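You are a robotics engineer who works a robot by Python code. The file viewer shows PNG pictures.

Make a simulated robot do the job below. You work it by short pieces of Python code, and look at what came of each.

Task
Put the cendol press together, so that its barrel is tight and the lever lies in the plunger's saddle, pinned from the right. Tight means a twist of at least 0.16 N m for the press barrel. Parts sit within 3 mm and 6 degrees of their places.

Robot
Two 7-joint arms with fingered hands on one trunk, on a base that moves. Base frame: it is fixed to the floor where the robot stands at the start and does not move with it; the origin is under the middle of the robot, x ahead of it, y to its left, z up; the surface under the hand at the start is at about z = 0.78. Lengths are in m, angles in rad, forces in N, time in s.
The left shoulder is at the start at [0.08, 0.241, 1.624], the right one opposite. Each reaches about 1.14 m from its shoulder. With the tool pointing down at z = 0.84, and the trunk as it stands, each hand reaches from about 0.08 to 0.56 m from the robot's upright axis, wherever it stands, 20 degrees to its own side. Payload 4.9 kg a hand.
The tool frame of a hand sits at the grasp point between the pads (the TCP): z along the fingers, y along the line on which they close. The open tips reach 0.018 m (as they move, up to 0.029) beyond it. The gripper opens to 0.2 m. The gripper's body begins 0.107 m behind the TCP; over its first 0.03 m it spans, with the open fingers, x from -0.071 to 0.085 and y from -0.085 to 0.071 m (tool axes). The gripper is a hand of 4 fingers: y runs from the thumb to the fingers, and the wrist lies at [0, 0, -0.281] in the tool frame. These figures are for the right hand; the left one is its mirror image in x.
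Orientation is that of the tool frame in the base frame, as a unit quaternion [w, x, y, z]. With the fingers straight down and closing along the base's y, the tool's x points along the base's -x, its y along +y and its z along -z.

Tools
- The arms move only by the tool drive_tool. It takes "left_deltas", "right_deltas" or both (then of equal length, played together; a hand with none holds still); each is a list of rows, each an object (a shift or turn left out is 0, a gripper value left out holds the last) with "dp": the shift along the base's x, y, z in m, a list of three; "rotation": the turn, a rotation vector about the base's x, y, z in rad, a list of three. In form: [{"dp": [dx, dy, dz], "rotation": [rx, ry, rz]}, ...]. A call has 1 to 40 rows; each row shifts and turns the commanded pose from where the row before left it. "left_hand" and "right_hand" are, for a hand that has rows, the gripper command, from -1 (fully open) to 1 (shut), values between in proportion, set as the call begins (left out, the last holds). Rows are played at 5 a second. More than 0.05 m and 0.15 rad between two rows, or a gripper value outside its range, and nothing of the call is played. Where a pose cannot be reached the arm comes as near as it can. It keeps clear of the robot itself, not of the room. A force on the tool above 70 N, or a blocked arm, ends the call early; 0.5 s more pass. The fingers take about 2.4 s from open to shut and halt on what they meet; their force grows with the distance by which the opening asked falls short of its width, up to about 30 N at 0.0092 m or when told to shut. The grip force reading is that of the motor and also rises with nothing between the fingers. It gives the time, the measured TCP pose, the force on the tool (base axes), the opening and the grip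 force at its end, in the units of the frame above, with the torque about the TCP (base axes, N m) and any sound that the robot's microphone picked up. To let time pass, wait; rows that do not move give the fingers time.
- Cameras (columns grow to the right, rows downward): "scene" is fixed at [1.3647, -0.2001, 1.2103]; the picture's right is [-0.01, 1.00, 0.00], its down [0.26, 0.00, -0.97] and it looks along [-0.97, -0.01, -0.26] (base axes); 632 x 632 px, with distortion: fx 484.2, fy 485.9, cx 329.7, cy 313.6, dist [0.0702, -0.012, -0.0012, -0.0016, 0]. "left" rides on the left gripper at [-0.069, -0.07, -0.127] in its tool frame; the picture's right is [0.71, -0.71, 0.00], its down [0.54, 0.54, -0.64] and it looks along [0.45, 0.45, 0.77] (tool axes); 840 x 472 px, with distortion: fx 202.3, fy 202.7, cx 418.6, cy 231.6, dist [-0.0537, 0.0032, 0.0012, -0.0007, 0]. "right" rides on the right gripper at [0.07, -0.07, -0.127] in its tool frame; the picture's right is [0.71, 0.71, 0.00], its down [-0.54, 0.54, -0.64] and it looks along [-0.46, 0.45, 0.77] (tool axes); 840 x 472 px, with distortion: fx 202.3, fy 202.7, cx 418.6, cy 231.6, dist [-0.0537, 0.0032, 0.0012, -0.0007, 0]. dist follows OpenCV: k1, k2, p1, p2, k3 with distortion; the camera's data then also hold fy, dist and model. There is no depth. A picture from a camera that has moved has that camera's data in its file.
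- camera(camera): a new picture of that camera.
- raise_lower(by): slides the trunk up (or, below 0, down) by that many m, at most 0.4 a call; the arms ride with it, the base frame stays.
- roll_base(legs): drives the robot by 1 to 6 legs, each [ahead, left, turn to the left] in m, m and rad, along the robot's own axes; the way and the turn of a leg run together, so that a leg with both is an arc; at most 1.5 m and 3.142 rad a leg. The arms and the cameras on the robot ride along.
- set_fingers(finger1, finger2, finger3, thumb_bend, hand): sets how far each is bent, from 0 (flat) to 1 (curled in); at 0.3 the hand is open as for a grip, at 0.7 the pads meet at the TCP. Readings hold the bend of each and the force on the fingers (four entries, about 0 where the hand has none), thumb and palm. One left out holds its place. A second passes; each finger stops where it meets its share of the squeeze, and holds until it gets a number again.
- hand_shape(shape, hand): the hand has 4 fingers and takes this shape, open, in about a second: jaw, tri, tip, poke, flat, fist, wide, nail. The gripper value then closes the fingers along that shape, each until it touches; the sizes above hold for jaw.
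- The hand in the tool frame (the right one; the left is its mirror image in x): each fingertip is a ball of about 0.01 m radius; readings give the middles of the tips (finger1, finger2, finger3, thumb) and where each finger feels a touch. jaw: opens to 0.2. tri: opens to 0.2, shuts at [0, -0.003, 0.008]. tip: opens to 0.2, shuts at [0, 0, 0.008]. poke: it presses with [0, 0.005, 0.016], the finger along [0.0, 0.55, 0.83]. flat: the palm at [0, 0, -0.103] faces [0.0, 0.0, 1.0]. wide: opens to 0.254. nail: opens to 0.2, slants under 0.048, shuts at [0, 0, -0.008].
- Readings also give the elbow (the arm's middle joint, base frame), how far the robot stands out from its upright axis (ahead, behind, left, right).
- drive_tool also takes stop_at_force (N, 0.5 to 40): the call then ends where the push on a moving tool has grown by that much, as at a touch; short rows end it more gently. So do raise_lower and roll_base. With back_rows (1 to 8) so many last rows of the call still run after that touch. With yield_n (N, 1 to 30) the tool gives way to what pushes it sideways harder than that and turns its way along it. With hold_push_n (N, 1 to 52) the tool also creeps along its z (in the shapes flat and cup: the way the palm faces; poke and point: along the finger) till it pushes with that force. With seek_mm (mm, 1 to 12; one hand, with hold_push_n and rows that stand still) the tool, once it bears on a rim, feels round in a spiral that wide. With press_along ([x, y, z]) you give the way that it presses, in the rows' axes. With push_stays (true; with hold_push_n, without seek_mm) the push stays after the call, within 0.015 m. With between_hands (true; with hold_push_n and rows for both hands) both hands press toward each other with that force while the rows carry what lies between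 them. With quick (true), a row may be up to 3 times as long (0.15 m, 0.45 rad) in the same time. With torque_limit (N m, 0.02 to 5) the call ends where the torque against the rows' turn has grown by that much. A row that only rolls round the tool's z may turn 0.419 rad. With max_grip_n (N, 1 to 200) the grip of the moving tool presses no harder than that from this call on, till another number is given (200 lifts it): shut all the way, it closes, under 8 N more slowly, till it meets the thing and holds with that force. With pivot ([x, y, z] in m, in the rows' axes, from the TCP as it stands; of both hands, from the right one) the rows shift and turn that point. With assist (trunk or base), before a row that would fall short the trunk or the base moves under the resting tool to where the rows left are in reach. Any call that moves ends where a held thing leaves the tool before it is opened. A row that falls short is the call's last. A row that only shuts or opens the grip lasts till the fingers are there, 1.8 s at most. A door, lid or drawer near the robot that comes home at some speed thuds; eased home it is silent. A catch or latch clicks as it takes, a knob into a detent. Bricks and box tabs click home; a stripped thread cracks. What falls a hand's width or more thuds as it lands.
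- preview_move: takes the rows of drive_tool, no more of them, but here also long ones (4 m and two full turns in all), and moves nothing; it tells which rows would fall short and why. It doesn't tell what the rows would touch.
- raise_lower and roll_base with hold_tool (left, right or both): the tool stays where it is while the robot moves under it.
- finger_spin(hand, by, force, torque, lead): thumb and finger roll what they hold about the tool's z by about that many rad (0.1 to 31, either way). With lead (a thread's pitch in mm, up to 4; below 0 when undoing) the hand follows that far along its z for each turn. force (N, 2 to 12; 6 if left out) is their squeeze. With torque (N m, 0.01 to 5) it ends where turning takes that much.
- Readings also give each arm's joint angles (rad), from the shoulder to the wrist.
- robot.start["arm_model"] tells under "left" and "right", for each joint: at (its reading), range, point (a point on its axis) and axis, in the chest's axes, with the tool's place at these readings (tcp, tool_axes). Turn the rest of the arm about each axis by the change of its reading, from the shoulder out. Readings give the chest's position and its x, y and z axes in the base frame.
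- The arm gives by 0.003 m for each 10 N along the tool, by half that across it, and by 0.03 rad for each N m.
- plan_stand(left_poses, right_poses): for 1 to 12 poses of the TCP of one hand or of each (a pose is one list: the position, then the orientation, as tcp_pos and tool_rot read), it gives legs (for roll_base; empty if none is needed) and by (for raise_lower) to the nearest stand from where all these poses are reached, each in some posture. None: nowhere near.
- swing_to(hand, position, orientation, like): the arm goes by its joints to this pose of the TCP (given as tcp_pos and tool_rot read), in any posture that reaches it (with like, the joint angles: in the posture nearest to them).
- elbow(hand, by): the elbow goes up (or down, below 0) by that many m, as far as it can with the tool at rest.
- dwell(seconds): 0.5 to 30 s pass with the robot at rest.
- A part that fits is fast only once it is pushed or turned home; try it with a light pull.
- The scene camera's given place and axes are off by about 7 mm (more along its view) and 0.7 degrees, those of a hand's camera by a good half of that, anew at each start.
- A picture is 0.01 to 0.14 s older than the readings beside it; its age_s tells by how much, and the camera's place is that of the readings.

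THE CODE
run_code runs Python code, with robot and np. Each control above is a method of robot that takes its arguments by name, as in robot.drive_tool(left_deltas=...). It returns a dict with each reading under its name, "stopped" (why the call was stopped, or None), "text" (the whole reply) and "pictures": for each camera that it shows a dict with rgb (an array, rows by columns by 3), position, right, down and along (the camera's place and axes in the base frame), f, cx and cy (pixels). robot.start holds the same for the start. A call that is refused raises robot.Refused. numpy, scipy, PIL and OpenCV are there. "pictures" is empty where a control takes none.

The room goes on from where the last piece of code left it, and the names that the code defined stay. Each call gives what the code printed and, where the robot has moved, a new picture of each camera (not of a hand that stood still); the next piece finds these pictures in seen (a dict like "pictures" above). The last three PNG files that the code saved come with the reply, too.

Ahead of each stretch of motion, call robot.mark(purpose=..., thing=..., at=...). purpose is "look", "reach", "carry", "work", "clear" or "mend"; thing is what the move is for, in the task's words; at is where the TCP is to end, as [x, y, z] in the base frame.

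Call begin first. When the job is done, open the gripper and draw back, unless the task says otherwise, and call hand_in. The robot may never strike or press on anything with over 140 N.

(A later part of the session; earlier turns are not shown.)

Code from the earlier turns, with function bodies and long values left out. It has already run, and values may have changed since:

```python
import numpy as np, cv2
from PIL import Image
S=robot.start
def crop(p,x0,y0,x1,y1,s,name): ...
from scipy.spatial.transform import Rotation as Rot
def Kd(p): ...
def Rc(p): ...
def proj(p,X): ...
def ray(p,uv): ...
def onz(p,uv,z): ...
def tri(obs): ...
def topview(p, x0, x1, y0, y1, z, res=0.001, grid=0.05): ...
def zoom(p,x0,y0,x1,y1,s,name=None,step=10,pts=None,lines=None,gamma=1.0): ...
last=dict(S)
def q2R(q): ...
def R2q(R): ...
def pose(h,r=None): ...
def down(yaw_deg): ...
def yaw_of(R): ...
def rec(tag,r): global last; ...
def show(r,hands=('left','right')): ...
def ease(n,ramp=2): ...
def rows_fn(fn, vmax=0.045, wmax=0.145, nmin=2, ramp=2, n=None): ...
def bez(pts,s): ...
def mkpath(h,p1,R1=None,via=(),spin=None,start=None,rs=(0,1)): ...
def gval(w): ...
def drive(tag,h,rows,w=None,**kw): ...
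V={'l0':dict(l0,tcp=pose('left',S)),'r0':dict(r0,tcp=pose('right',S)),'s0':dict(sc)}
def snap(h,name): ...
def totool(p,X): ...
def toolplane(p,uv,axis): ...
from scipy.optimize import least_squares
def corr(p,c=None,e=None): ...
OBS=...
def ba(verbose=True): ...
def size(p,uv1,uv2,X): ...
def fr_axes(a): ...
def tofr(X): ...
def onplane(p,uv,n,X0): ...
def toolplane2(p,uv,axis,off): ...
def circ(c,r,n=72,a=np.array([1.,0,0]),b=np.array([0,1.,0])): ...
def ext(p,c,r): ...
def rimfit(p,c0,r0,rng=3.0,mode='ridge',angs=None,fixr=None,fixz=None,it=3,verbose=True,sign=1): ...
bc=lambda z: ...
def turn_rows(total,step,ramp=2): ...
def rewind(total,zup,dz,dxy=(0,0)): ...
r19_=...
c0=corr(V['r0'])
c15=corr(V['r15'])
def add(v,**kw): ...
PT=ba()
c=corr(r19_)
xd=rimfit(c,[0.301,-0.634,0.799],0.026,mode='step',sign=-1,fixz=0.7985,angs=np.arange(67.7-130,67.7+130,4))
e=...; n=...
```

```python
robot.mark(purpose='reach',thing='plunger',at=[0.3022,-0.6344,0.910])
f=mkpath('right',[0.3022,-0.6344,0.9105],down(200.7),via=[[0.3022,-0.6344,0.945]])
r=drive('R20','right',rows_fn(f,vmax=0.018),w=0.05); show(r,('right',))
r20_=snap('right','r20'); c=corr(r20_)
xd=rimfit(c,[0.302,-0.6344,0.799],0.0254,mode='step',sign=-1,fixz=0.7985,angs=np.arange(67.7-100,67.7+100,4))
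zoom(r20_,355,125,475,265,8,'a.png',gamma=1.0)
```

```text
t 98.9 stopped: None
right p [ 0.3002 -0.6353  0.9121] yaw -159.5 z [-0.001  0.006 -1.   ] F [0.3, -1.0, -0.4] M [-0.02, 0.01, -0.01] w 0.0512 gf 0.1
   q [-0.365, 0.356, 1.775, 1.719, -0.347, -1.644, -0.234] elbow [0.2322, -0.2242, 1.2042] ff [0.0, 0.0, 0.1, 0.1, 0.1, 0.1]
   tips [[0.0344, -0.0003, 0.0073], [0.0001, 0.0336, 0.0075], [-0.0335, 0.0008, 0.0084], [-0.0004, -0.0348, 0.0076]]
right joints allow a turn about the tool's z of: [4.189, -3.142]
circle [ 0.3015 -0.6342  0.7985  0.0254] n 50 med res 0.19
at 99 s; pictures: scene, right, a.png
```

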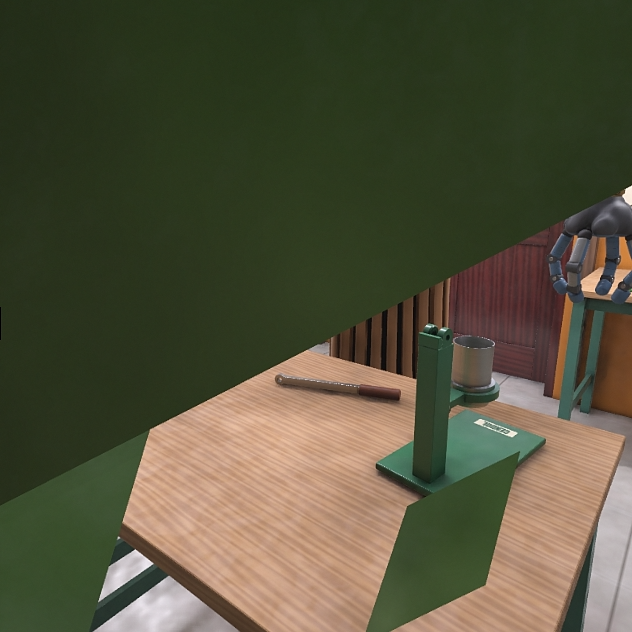

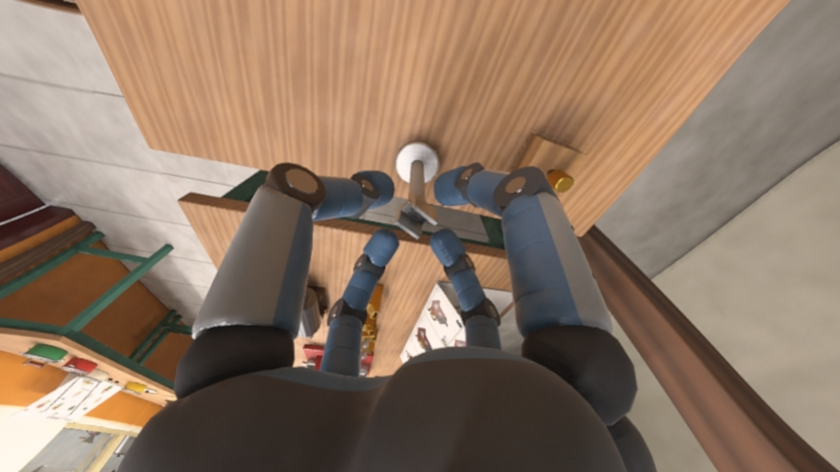

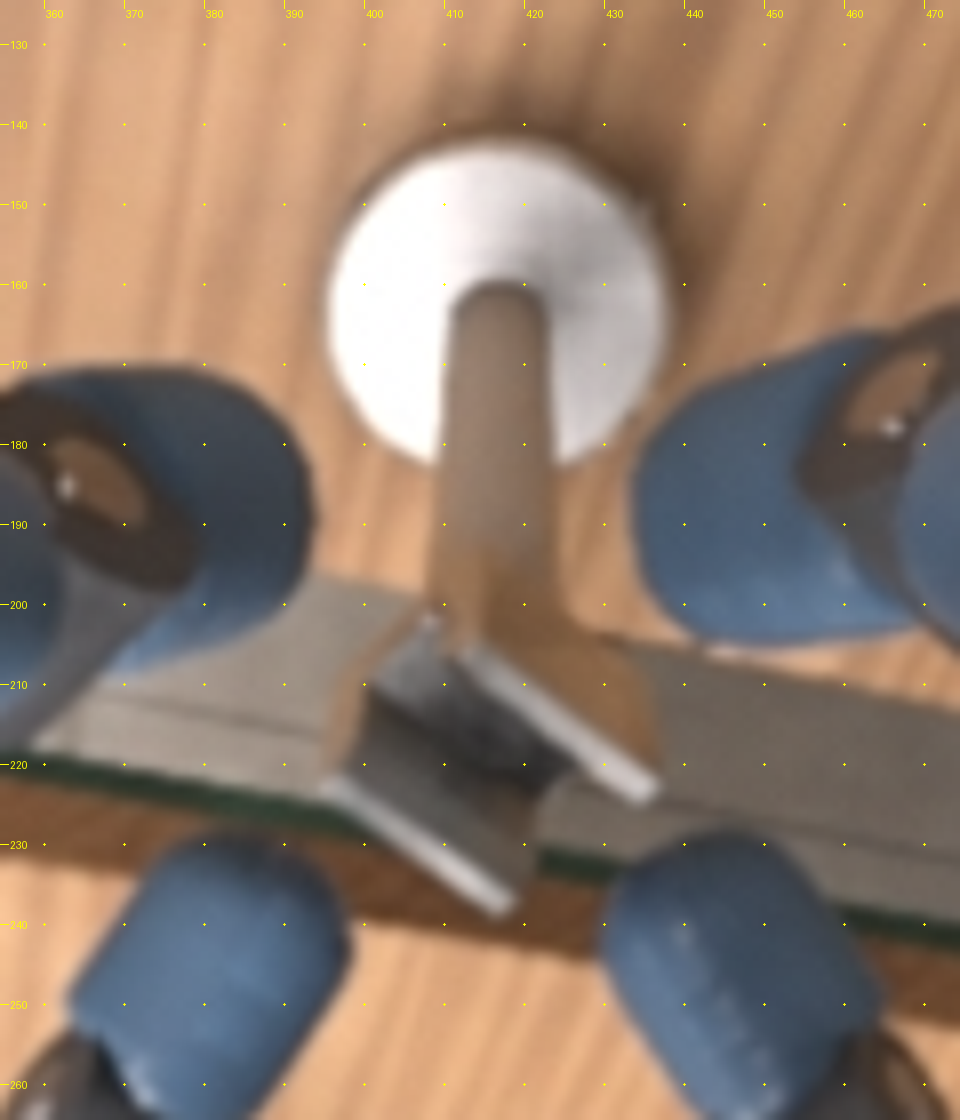

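```python
CAMT=np.array([0.0695,-0.0697,-0.1272])
def camR(p):
    # tool rotation from the camera axes
    return Rot.from_matrix(Rc(p).T@CAM_R)
CAM_R=np.mean([Rc(V[k])@V[k]['tcp'][1].as_matrix() for k in V if k[0]=='r'],0); u_s,_,v_s=np.linalg.svd(CAM_R); CAM_R=u_s@v_s
CAMT=np.mean([totool(V[k],V[k]['position']) for k in V if k[0]=='r'],0); print(CAMT)
def tcp2(p): R=camR(p); return p['position']-R.apply(CAMT),R
for k in ('r2','r3','r7','r8','r9','r10','r12','r15','r16','r17','r19','r20'):
    t2,R2=tcp2(V[k]); print(k,V[k]['tcp'][0],t2.round(4),np.degrees((R2*V[k]['tcp'][1].inv()).as_rotvec()).round(2))
c=corr(r20_); c19=corr(r19_)
a20=[(411,207.7),(414.2,205.2),(437.3,223),(434.5,225.3),(394.3,223),(397.3,221),(419.2,237.2),(416.3,239.3)]
a19=[(412,168.7),(414.3,166.8),(430,183.5),(428,185.5),(397.5,182),(400,179.8),(416.8,195.3),(414.5,197.2)]
A=np.array([tri([(c,a),(c19,b)])[0] for a,b in zip(a20,a19)]); print(A.mean(0).round(4))
for z in (0.914,0.916): print(onz(c,a20,z).mean(0).round(4))
m=onz(c,a20,0.915).mean(0)
print('floor corner',onplane(c,[(400.3,210),(408,202.3),(414.5,194)],np.array([np.cos(1.932),np.sin(1.932),0]),m+0.012*np.array([np.cos(1.932),np.sin(1.932),0])).round(4))
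print('cheek bottom',onplane(c,[(435,208),(436.5,218)],np.array([np.sin(1.932),-np.cos(1.932),0]),m+0.0115*np.array([np.sin(1.932),-np.cos(1.932),0])).round(4))
```

```text
[ 0.06947823 -0.06975505 -0.12715777]
r2 [ 0.6773 -0.4736  0.8713] [ 0.6762 -0.4736  0.8716] [ 0.08  0.19 -0.11]
r3 [ 0.677  -0.4736  0.871 ] [ 0.6761 -0.4736  0.8713] [ 0.05  0.18 -0.09]
r7 [0.6735 0.0269 0.9766] [0.6747 0.0258 0.9788] [-0.1  -0.02  0.16]
r8 [0.6743 0.0266 0.9755] [0.6736 0.0266 0.9758] [ 0.05  0.02 -0.03]
r9 [0.6749 0.0262 0.9739] [0.6755 0.0276 0.9757] [-0.14 -0.11 -0.15]
r10 [0.6737 0.0262 0.9784] [0.6744 0.0268 0.9781] [ 0.   -0.07  0.07]
r12 [0.6735 0.0281 0.9755] [0.6742 0.0268 0.9734] [ 0.07 -0.01  0.12]
r15 [0.6741 0.0277 0.9724] [0.6745 0.0265 0.9723] [-0.19  0.04  0.07]
r16 [0.6738 0.0282 0.9711] [0.6739 0.0274 0.9713] [-0.11 -0.02  0.04]
r17 [0.6739 0.0277 0.9712] [0.6743 0.0277 0.9703] [-0.04 -0.15  0.07]
r19 [ 0.302  -0.6368  0.9755] [ 0.3021 -0.6368  0.9752] [ 0.02  0.09 -0.01]
r20 [ 0.3002 -0.6353  0.9121] [ 0.3001 -0.6345  0.9109] [-0.12 -0.04 -0.03]
[ 0.3027 -0.6335  0.9173]
[ 0.3014 -0.6355  0.914 ]
[ 0.3021 -0.6341  0.916 ]
floor corner [[ 0.2924 -0.6255  0.9038]
 [ 0.3008 -0.6223  0.9024]
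 [ 0.3075 -0.6198  0.8984]]
cheek bottom [[ 0.3166 -0.6414  0.8938]
 [ 0.3167 -0.6419  0.9077]]
at 99 s; pictures: none, as the robot has not moved
```

```python
def fuse(p):
    if p.get('fused') or p['hand']!='right': return p
    t1,R1=p['tcp']; t2,R2=tcp2(p)
    R=Rot.from_rotvec((R2*R1.inv()).as_rotvec()/2)*R1
    # camera position: mean of both estimates
    cp=(p['position']+t1+R1.apply(CAMT))/2
    M=CAM_R@R.as_matrix().T
    p['raw']=(p['position'],p['right'],p['down'],p['along'],p['tcp'])
    p['position']=cp; p['right'],p['down'],p['along']=M; p['tcp']=((t1+t2)/2,R); p['fused']=True
    return p
for k in V: fuse(V[k])
_snap=snap
def snap(h,name): return fuse(_snap(h,name))
r=drive('R21','right',[{'dp':[0.002,0.0006,-0.0018],'rotation':[-0.003,0,0.002]},{},{},{}],w=0.0,max_grip_n=14); show(r,('right',)); print(r.get('right_touch'),r.get('right_mean force'))
r21_=snap('right','r21'); print(r21_['tcp'][0].round(4))
zoom(r21_,355,125,475,265,8,'a.png',gamma=1.0)
```

```text
t 100.1 stopped: None
right p [ 0.303  -0.6343  0.9095] yaw -159.3 z [-0.002 -0.    -1.   ] F [-0.3, -1.0, -0.2] M [-0.02, 0.0, -0.01] w 0.0249 gf 0.1
   q [-0.368, 0.356, 1.772, 1.714, -0.349, -1.637, -0.232] elbow [0.2346, -0.2242, 1.2023] ff [0.0, 0.0, 0.0, 0.0, 0.1, 0.1]
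   tips [[0.021, -0.0006, 0.0084], [-0.0002, 0.0224, 0.0088], [-0.0223, -0.0002, 0.0077], [0.0, -0.0223, 0.0069]]
right joints allow a turn about the tool's z of: [4.189, -3.142]
None [0.07, 0.09, -0.29]
[ 0.3031 -0.6346  0.9094]
at 100 s; pictures: scene, right, a.png
```

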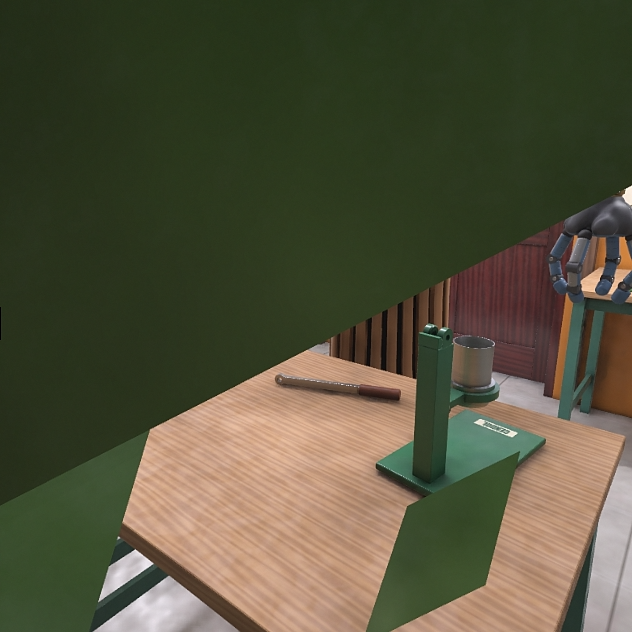

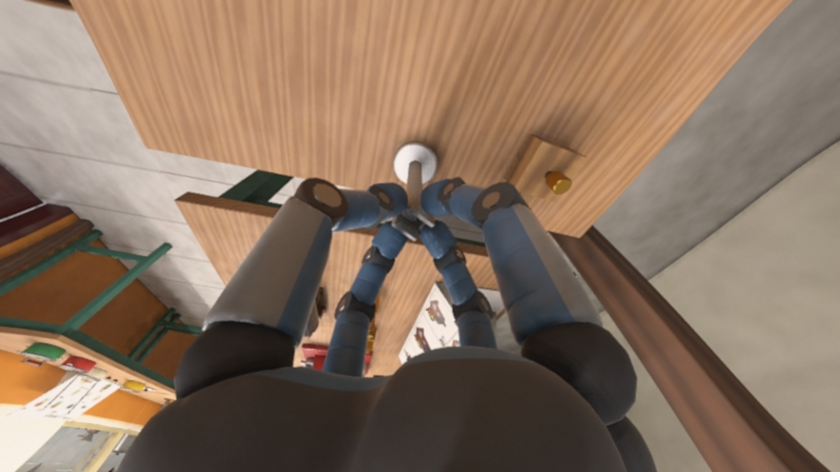

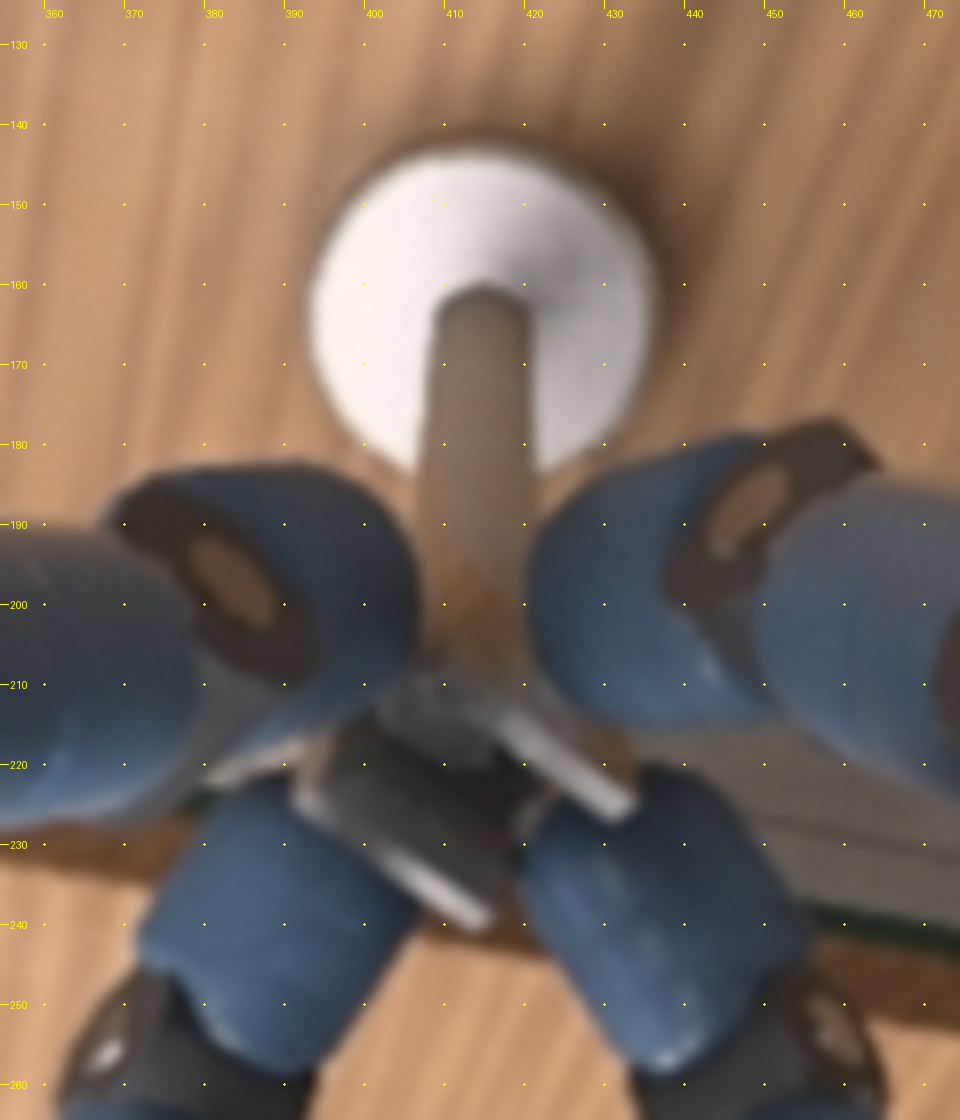

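```python
r=drive('R22','right',[{},{}]); show(r,('right',)); print(r.get('right_touch'),r.get('right_mean force'))
r22_=snap('right','r22')
ff=r['right_finger forces']
if min(ff[0],ff[1],ff[2],ff[4])>4:
    robot.mark(purpose='carry',thing='plunger',at=[0.674,0.027,1.012])
    p0,_=pose('right')
    f=mkpath('right',p0+[0.002,0.005,0.04],via=[p0+[0,0,0.025]])
    r=drive('R23','right',rows_fn(f,vmax=0.012)+[{}]*2); show(r,('right',)); print(r.get('right_touch'),r.get('right_mean force'))
    r23_=snap('right','r23')
    ims=[zoom(V[k],375,130,455,255,7) for k in('r22','r23')]
    W=Image.new('RGB',(ims[0].width*2,ims[0].height))
    for i,m in enumerate(ims): W.paste(m,(i*m.width,0))
    W.save('a.png')
```

```text
t 101.1 stopped: None
right p [ 0.3025 -0.6339  0.9093] yaw -159.3 z [-0.002 -0.    -1.   ] F [-0.5, 0.2, 0.3] M [0.0, 0.0, -0.03] w 0.02 gf 10.6
   q [-0.372, 0.356, 1.775, 1.714, -0.349, -1.635, -0.232] elbow [0.2335, -0.2263, 1.2037] ff [9.1, 9.1, 9.0, 0.0, 8.8, 0.0]
   tips [[0.0176, -0.0001, 0.0082], [-0.0003, 0.0163, 0.0061], [-0.0188, -0.0015, 0.0079], [0.0001, -0.0181, 0.0066]]
right joints allow a turn about the tool's z of: [4.189, -3.142]
[[0.0104, -0.0001, 0.008], [-0.0006, 0.0111, 0.0096], [-0.012, -0.0015, 0.0079], [0.0018, -0.0128, 0.0104]] [0.1, -0.22, 1.24]
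t 103.0 stopped: None
right p [ 0.3034 -0.6292  0.9494] yaw -159.3 z [-0.002 -0.    -1.   ] F [-0.3, 0.7, -0.4] M [0.0, -0.04, 0.02] w 0.0195 gf 13.5
   q [-0.389, 0.37, 1.766, 1.813, -0.367, -1.728, -0.243] elbow [0.2377, -0.2219, 1.2055] ff [12.9, 12.2, 10.8, 0.1, 12.9, 0.1]
   tips [[0.0176, -0.0001, 0.0082], [-0.0003, 0.0163, 0.0061], [-0.0187, 0.0005, 0.0083], [0.0001, -0.0181, 0.0066]]
right joints allow a turn about the tool's z of: [4.189, -3.142]
[[0.0113, 0.0002, 0.0077], [0.0005, 0.0105, 0.0098], [-0.0119, 0.0001, 0.0083], [0.0018, -0.0124, 0.0104]] [-0.04, -0.06, -1.5]
at 103 s; pictures: scene, right, a.png
```

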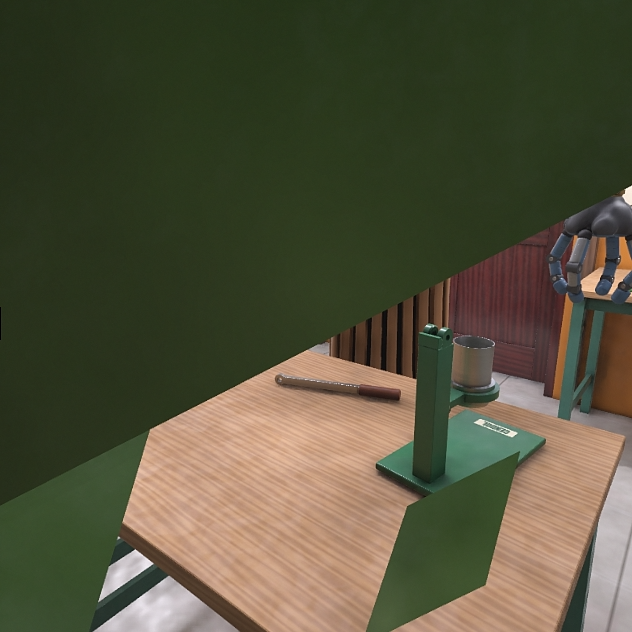

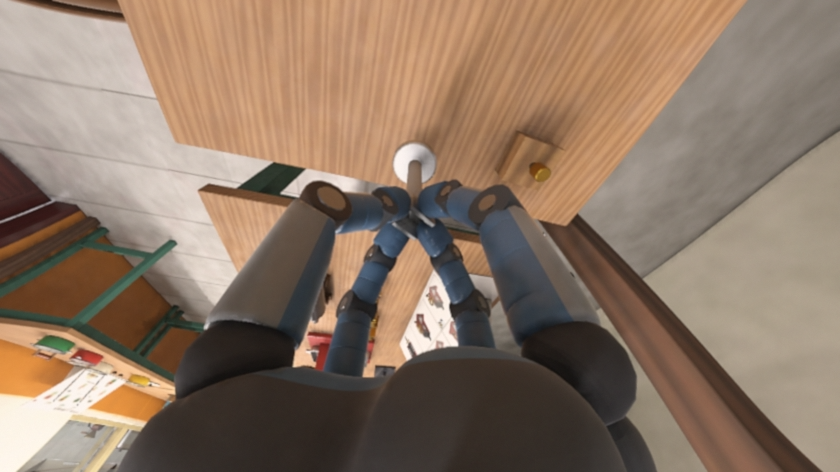

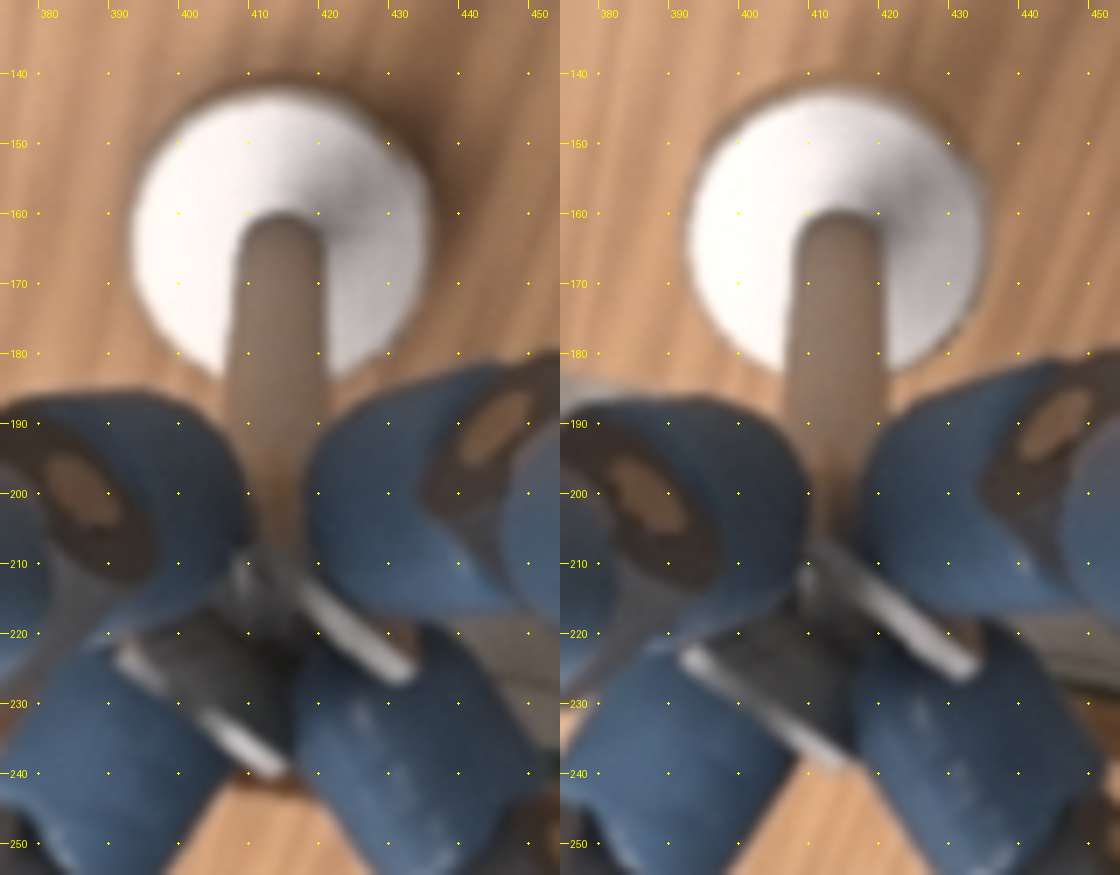

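```python
AX=np.array([0.6742,0.0270])
f=mkpath('right',[AX[0],AX[1],1.117],down(223.9),via=[[0.33,-0.56,1.09],[0.60,-0.08,1.15]])
rows=rows_fn(f,vmax=0.042,ramp=4)
pv=robot.preview_move(right_deltas=rows+[{'dp':[0,0,-0.05]}]*2); print(len(rows),pv['text'])
print([ (f(s)[0]).round(3).tolist() for s in (0.8,0.85,0.9,0.95)])
if 'every row is in reach' in pv['text']:
    r=drive('R24','right',rows); show(r,('right',)); print(r.get('right_touch'))
    r24_=snap('right','r24'); s20=snap('scene','s20'); c=corr(r24_); t,R=c['tcp']; print(t.round(4))
    zoom(r24_,350,100,480,255,7,'a.png',lines=[proj(c,circ([AX[0],AX[1],0.979],0.029))])
    zoom(s20,405,255,535,405,7,'b.png',gamma=0.8)
```

```text
28 every row is in reach
right fingertips at the last pose, as now bent (base frame): [[0.688, 0.039, 1.009], [0.686, 0.015, 1.01], [0.661, 0.013, 1.009], [0.662, 0.039, 1.01]]
[[0.61, -0.076, 1.126], [0.629, -0.044, 1.126], [0.647, -0.016, 1.124], [0.662, 0.008, 1.121]]
t 109.6 stopped: None
right p [0.6738 0.0263 1.1165] yaw -136.2 z [-0.001  0.002 -1.   ] F [0.1, 0.1, -0.9] M [0.01, 0.0, 0.03] w 0.0194 gf 14.3
   q [-1.192, 1.129, 1.585, 1.506, -1.126, -1.529, 0.48] elbow [0.2664, 0.1173, 1.433] ff [15.4, 11.7, 11.7, 0.0, 13.1, 0.1]
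   tips [[0.0182, -0.0012, 0.0081], [-0.0002, 0.0146, 0.0066], [-0.0184, -0.0005, 0.0069], [0.0001, -0.0181, 0.0066]]
right joints allow a turn about the tool's z of: [2.618, -4.014]
[[0.0121, -0.0013, 0.0082], [0.0011, 0.0107, 0.0095], [-0.011, -0.0012, 0.0068], [0.0021, -0.0123, 0.0092]]
[0.6738 0.0264 1.116 ]
at 110 s; pictures: scene, right, a.png, b.png
```

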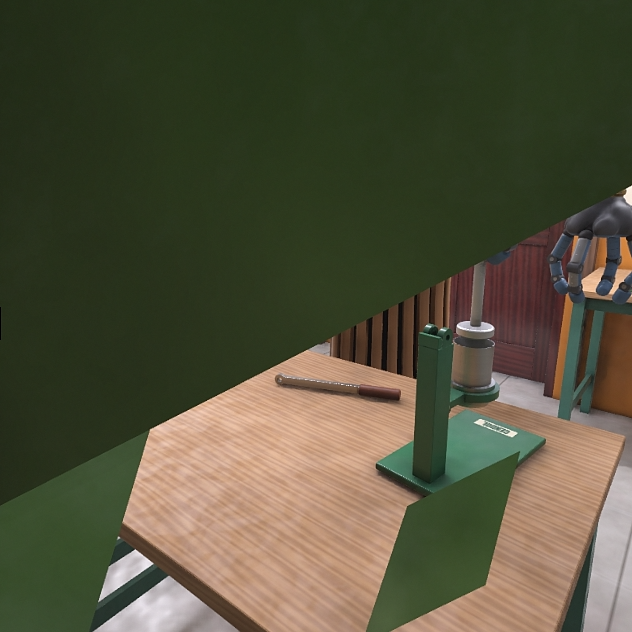

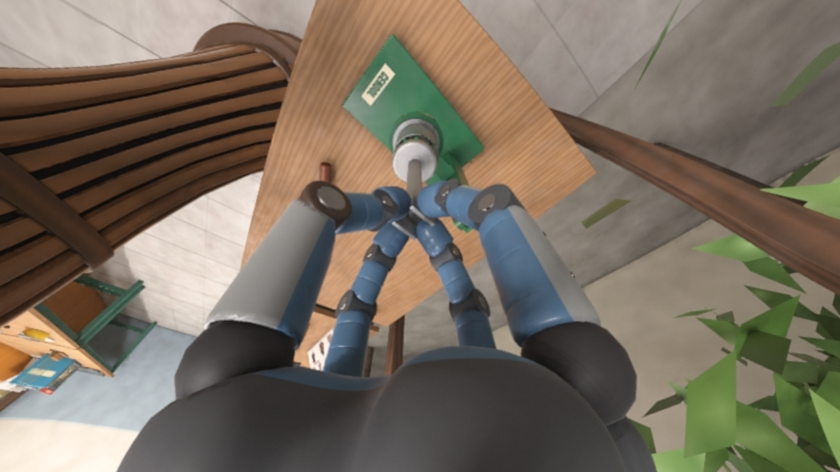

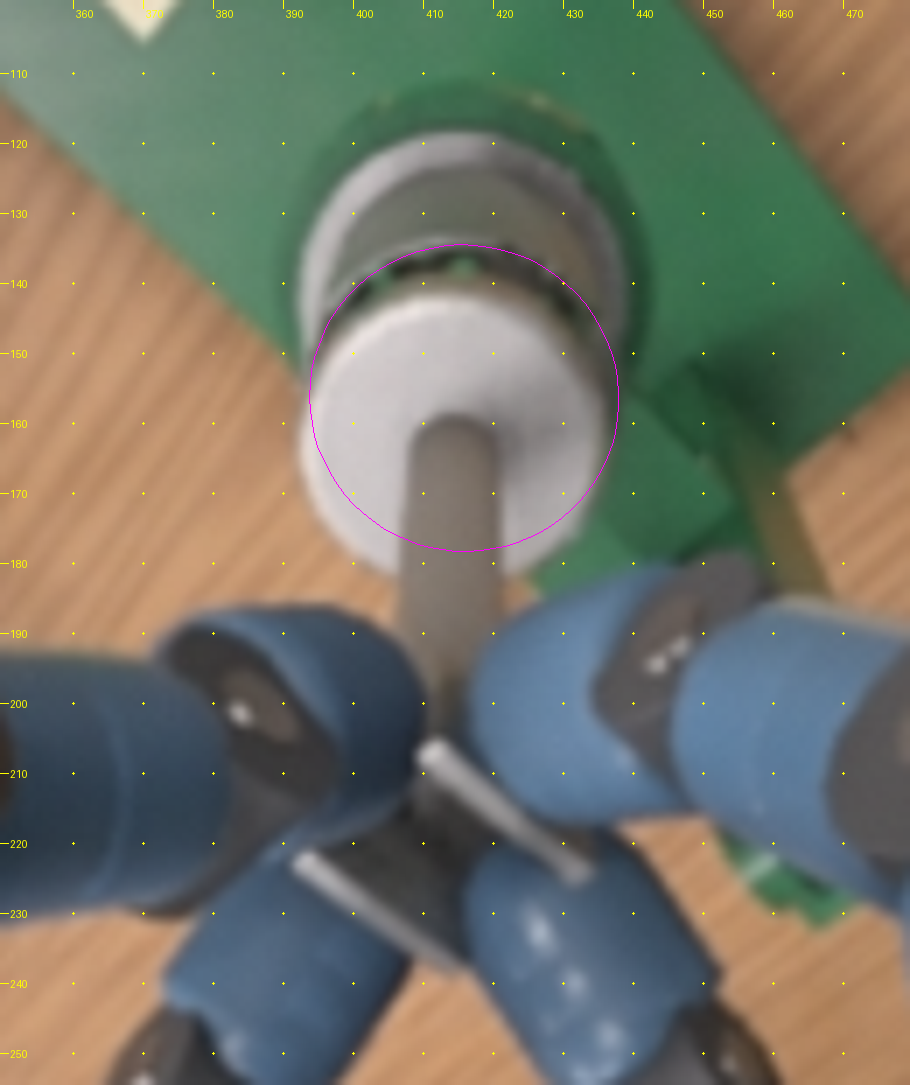

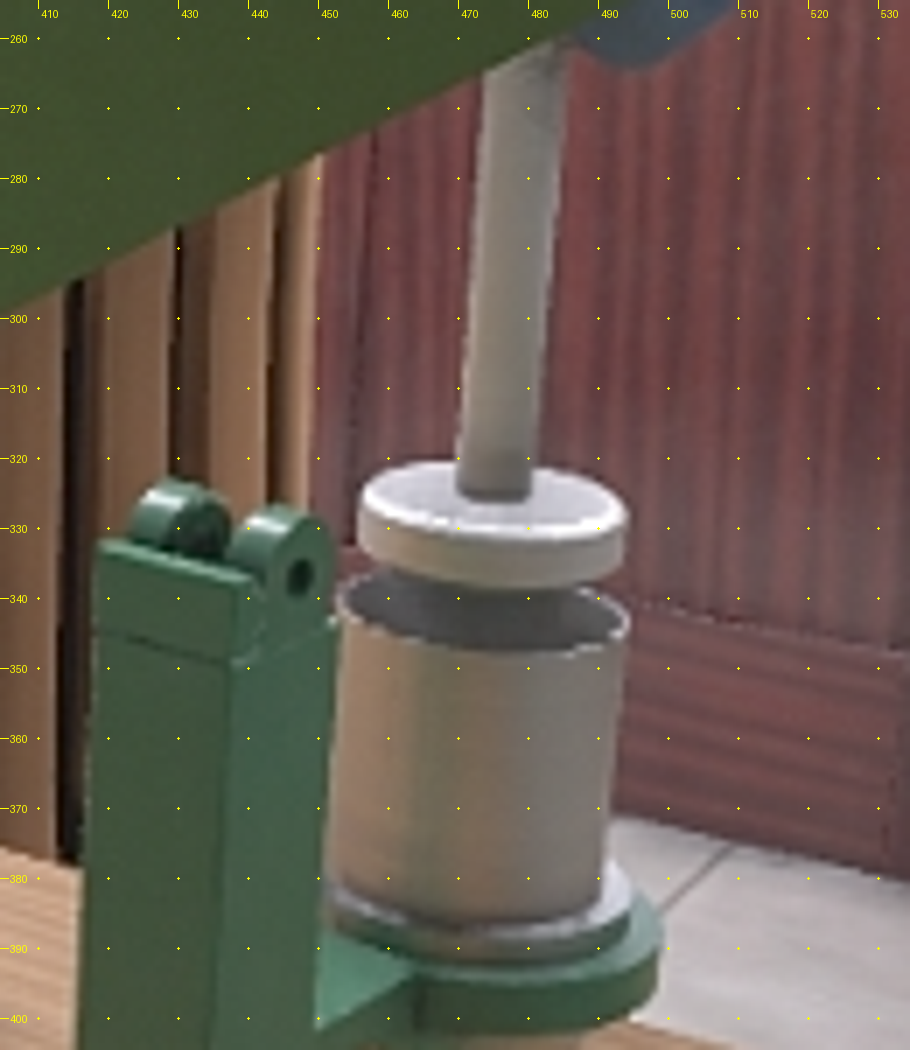

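```python
robot.mark(purpose='carry',thing='plunger',at=[0.6752,0.025,1.012])
rows=[{'dp':[0.0009,-0.0008,-0.002]}]*2+[{'dp':[0,0,-0.004]}]*5
r=drive('R25','right',rows,stop_at_force=2.5); show(r,('right',))
if not r['stopped']:
    r25_=snap('right','r25'); s21=snap('scene','s21')
    r=drive('R26','right',[{'dp':[0,0,-0.005]}]*14+[{'dp':[0,0,-0.003]}]*7,stop_at_force=2.5); show(r,('right',)); print(r.get('right_touch'))
r26_=snap('right','r26'); s22=snap('scene','s22'); print(r26_['tcp'][0].round(4))
zoom(r26_,350,130,540,330,5,'a.png',gamma=0.8)
zoom(s22,405,255,535,405,7,'b.png',gamma=0.8)
```

```text
t 111.4 stopped: None
right p [0.6771 0.0254 1.0924] yaw -136.2 z [-0.003  0.001 -1.   ] F [0.6, 0.1, -1.4] M [-0.02, 0.03, -0.01] w 0.0194 gf 15.0
   q [-1.182, 1.103, 1.595, 1.468, -1.103, -1.501, 0.496] elbow [0.2703, 0.1098, 1.4221] ff [15.8, 11.8, 12.0, 0.0, 12.9, 0.0]
   tips [[0.0182, -0.0012, 0.0081], [-0.0002, 0.0146, 0.0066], [-0.0177, -0.0005, 0.0079], [0.0002, -0.0173, 0.0072]]
right joints allow a turn about the tool's z of: [2.618, -4.014]
t 115.7 stopped: stopped in row 19 (right hand): the force on the tool changed by as much as was asked; the commanded pose now lies on the row's line, as far along as the tool got
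right p [0.6771 0.026  1.0134] yaw -136.2 z [-0.003  0.001 -1.   ] F [-0.7, -0.5, 0.1] M [0.0, -0.01, 0.01] w 0.0186 gf 14.1
   q [-1.147, 1.025, 1.637, 1.335, -1.044, -1.391, 0.55] elbow [0.2742, 0.0888, 1.3881] ff [15.9, 13.0, 12.1, 0.1, 13.8, 0.1]
   tips [[0.0176, -0.0001, 0.0075], [-0.0002, 0.0146, 0.0066], [-0.0177, -0.0005, 0.0079], [0.0002, -0.0173, 0.0072]]
right joints allow a turn about the tool's z of: [2.443, -4.014]
stopped in row 19 (right hand): the force on the tool changed by as much as was asked; the commanded pose now lies on the row's line, as far along as the tool got
[[0.0119, -0.0003, 0.0081], [0.0012, 0.0103, 0.0107], [-0.0116, -0.0013, 0.0084], [0.0018, -0.0127, 0.0085]]
[0.6769 0.0258 1.0134]
at 116 s; pictures: scene, right, a.png, b.png
```

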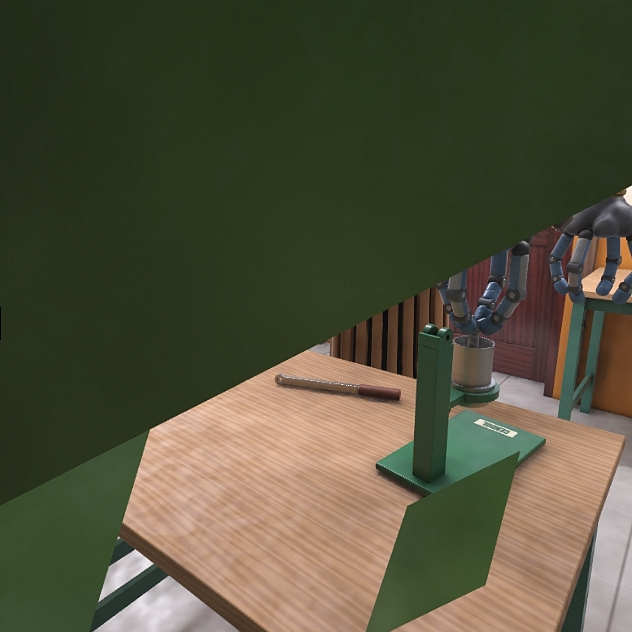

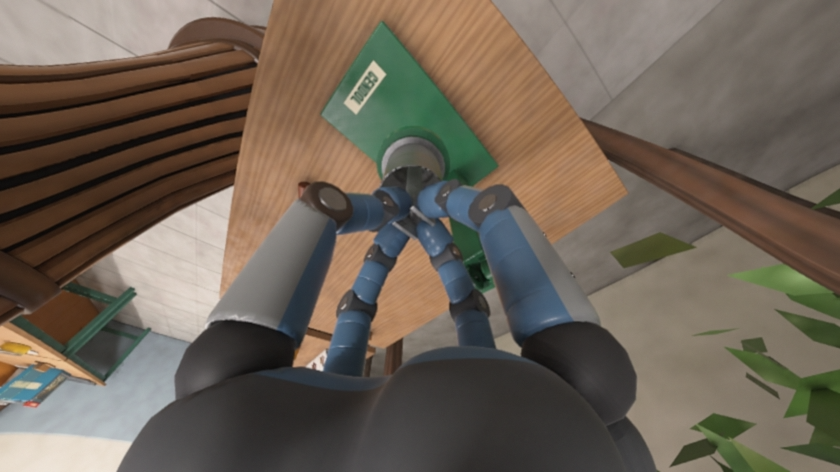

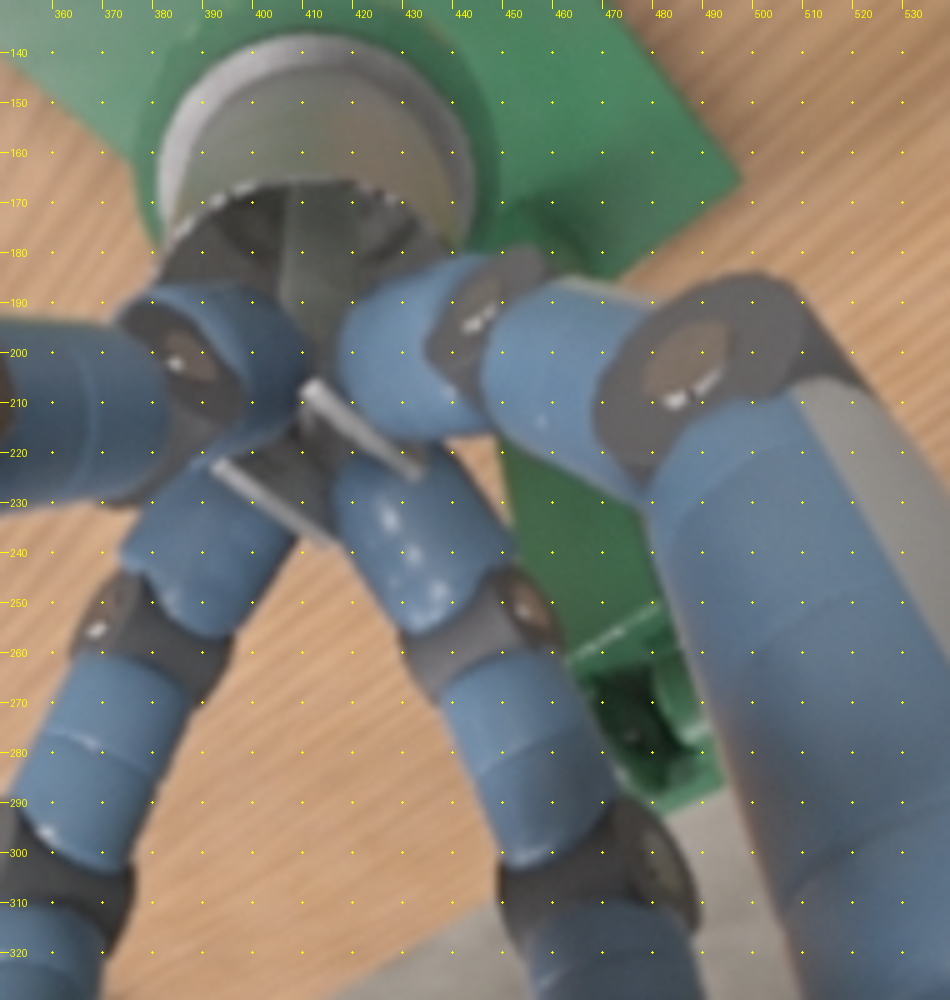

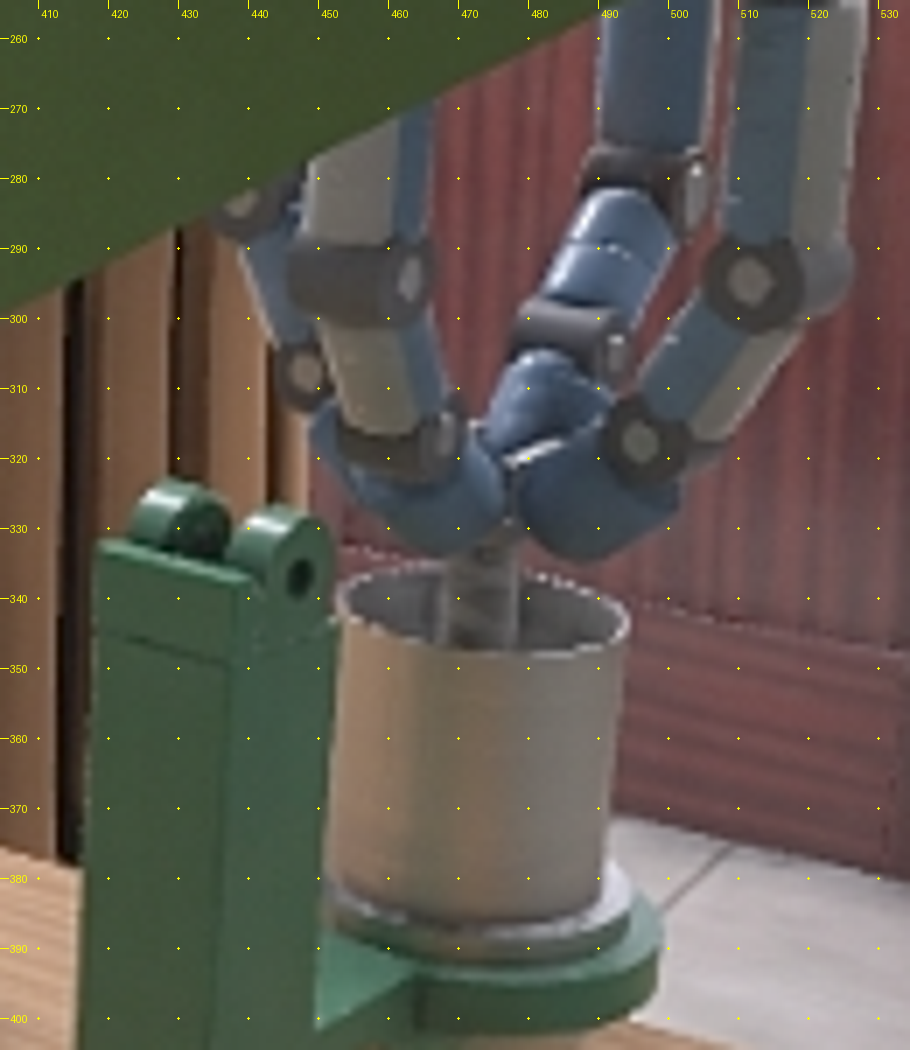

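```python
c=corr(r26_)
A=onz(c,[(412.2,206.8),(432.7,224.2),(393.3,222.7),(415.3,238)],1.0187); e=(A[0]+A[2]-A[1]-A[3])/2
print(A.mean(0).round(4),np.degrees(np.arctan2(e[1],e[0])).round(1))
zoom(V['r25'],375,115,455,200,11,'a.png')
# lever, where it lies now
c7=corr(V['l7']); cs=corr(V['s7'])
zoom(V['s22'],268,368,408,408,10,'b.png',gamma=0.8)
zoom(V['r15'],112,25,275,142,8,'c.png',gamma=0.8)
```

```text
[0.6769 0.027  1.0187] 134.7
at 116 s; pictures: a.png, b.png, c.png
```

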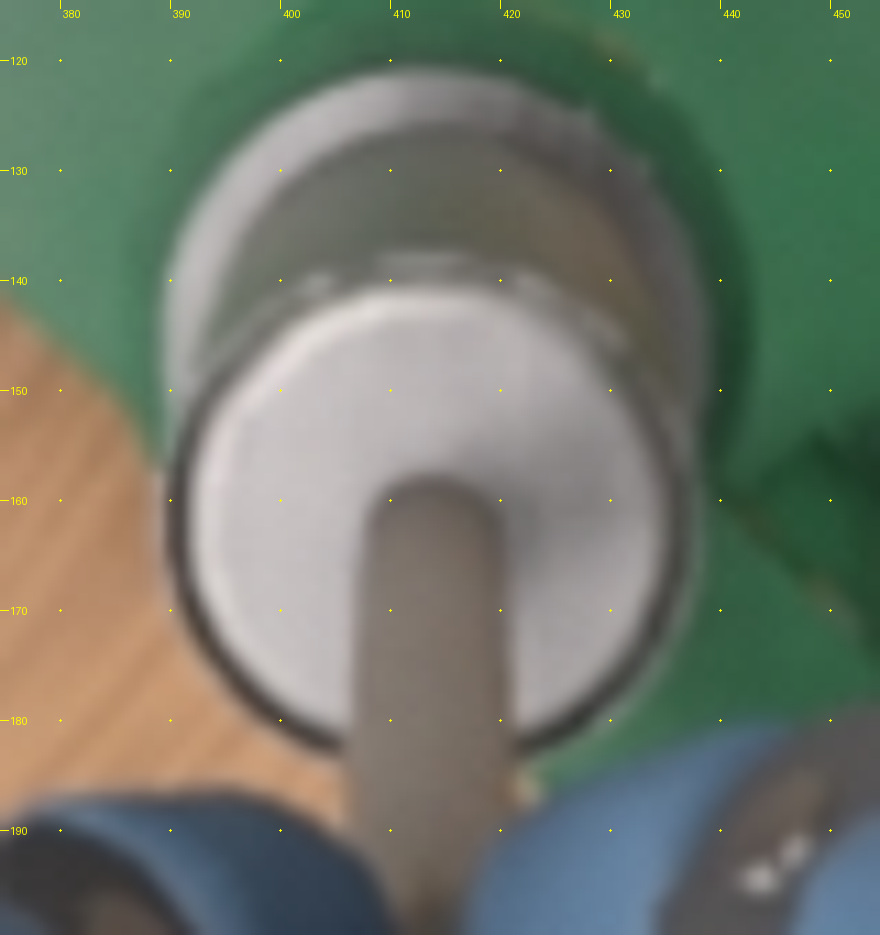

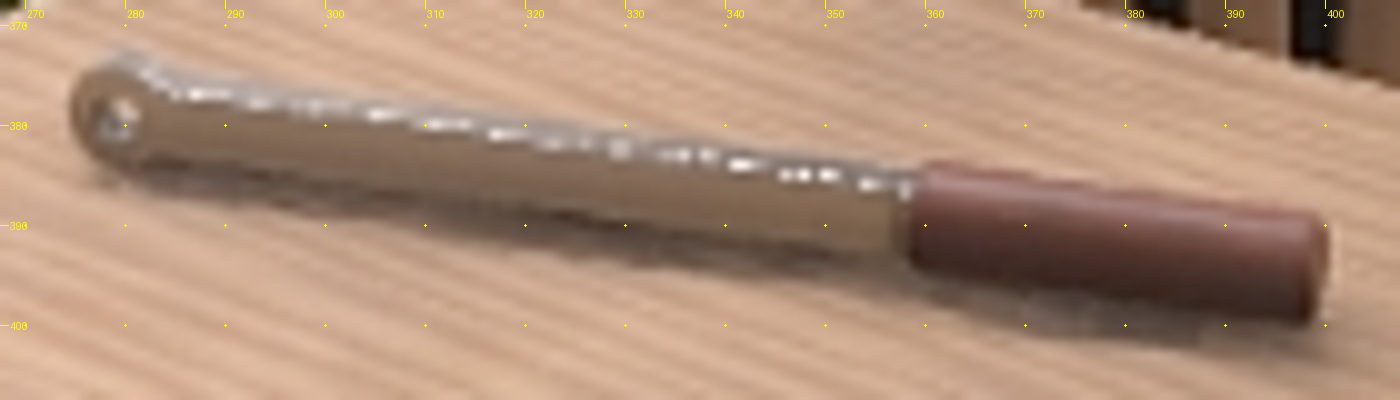

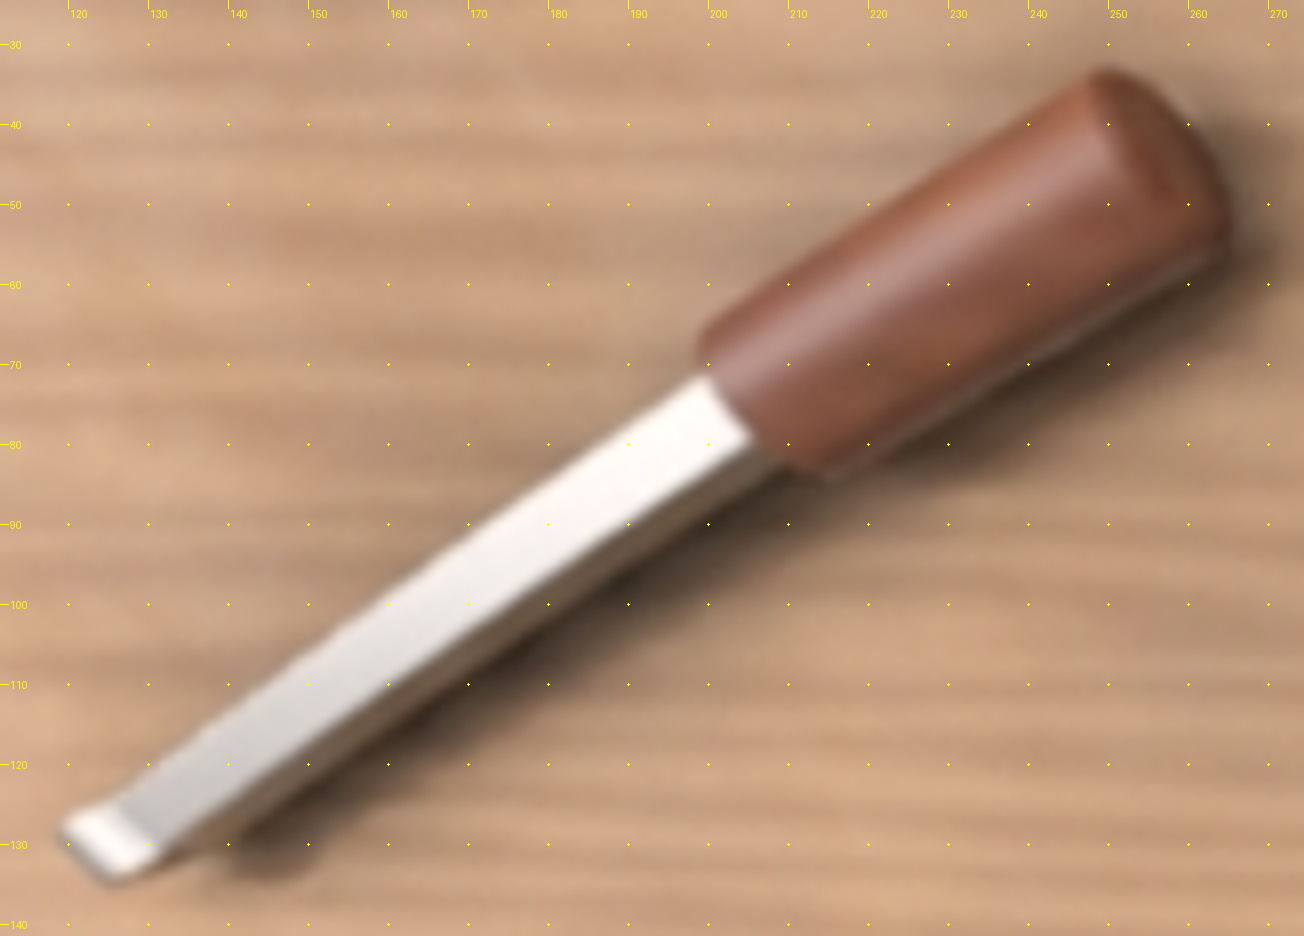

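```python
robot.mark(purpose='clear',thing='plunger',at=[0.675,0.024,1.085])
rows=[{},{'dp':[0,0,0.005]},{'dp':[0,0,0.014]},{'dp':[-0.001,-0.002,0.022]},{'dp':[-0.003,-0.006,0.022]},{'dp':[-0.003,-0.006,0.012]}]
r=drive('R27','right',rows,w=0.055); show(r,('right',))
r27_=snap('right','r27'); s23=snap('scene','s23')
zoom(r27_,370,110,490,250,8,'a.png',gamma=0.9)
zoom(s23,405,290,515,400,9,'b.png',gamma=0.8)
AM=S['arm_model']
def fk(h,q,r=None,full=False):
    r=r or last; m=AM[h]
    T=np.eye(4); pts=[]
    for i in range(7):
        a=np.array(m['axis'][i]); a=a/np.linalg.norm(a); p=np.array(m['point'][i])
        pts.append((T@np.r_[p,1])[:3])
        Rm=Rot.from_rotvec(a*(q[i]-m['at'][i])).as_matrix(); Ti=np.eye(4); Ti[:3,:3]=Rm; Ti[:3,3]=p-Rm@p; T=T@Ti
    C=np.array(r['chest axes']).T; c0=np.array(r['chest position'])
    p=c0+C@(T@np.r_[m['tcp'],1])[:3]; Rm=C@T[:3,:3]@np.array(m['tool_axes']).T
    R=Rot.from_matrix(Rm)
    return (p,R,[c0+C@x for x in pts]) if full else (p,R)
def ik(h,p,R,q0,w=0.01,elbow=None):
    lo,hi=np.array(AM[h]['range']).T
    def res(q):
        pp,RR,J=fk(h,q,full=True)
        return np.r_[(pp-p)*10,(RR*R.inv()).as_rotvec()*3,(q-q0)*w,([] if elbow is None else (J[3]-elbow)*0.1)]
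    s=least_squares(res,np.clip(q0,lo+1e-3,hi-1e-3),bounds=(lo,hi)); return s.x,np.abs(s.fun[:6]).max()
q=np.array(last['right_joint angles']); p,R=fk('right',q); print('fk check',p.round(4),yaw_of(R))
for k in('r20','r21','r23'): pass
ims=[zoom(V[k],*b,9,gamma=0.9) for k,b in(('r21',(505,125,590,205)),('r23',(490,120,570,200)))]
W=Image.new('RGB',(ims[0].width+ims[1].width,ims[0].height)); W.paste(ims[0],(0,0)); W.paste(ims[1],(ims[0].width,0)); W.save('c.png')
```

```text
t 118.4 stopped: None
right p [0.6667 0.0113 1.0886] yaw -136.2 z [-0.001  0.002 -1.   ] F [-0.5, -0.7, -0.4] M [0.0, -0.03, -0.02] w 0.0544 gf 0.0
   q [-1.194, 1.082, 1.604, 1.511, -1.079, -1.511, 0.464] elbow [0.2651, 0.1123, 1.4107] ff [0.0, 0.1, 0.0, 0.1, 0.1, 0.0]
   tips [[0.0367, -0.0005, 0.009], [0.0, 0.0369, 0.0086], [-0.037, 0.0, 0.0079], [-0.0008, -0.0369, 0.0078]]
right joints allow a turn about the tool's z of: [2.618, -4.014]
fk check [0.664  0.0123 1.0915] -136.05371812336145
at 118 s; pictures: scene, right, a.png, b.png, c.png
```

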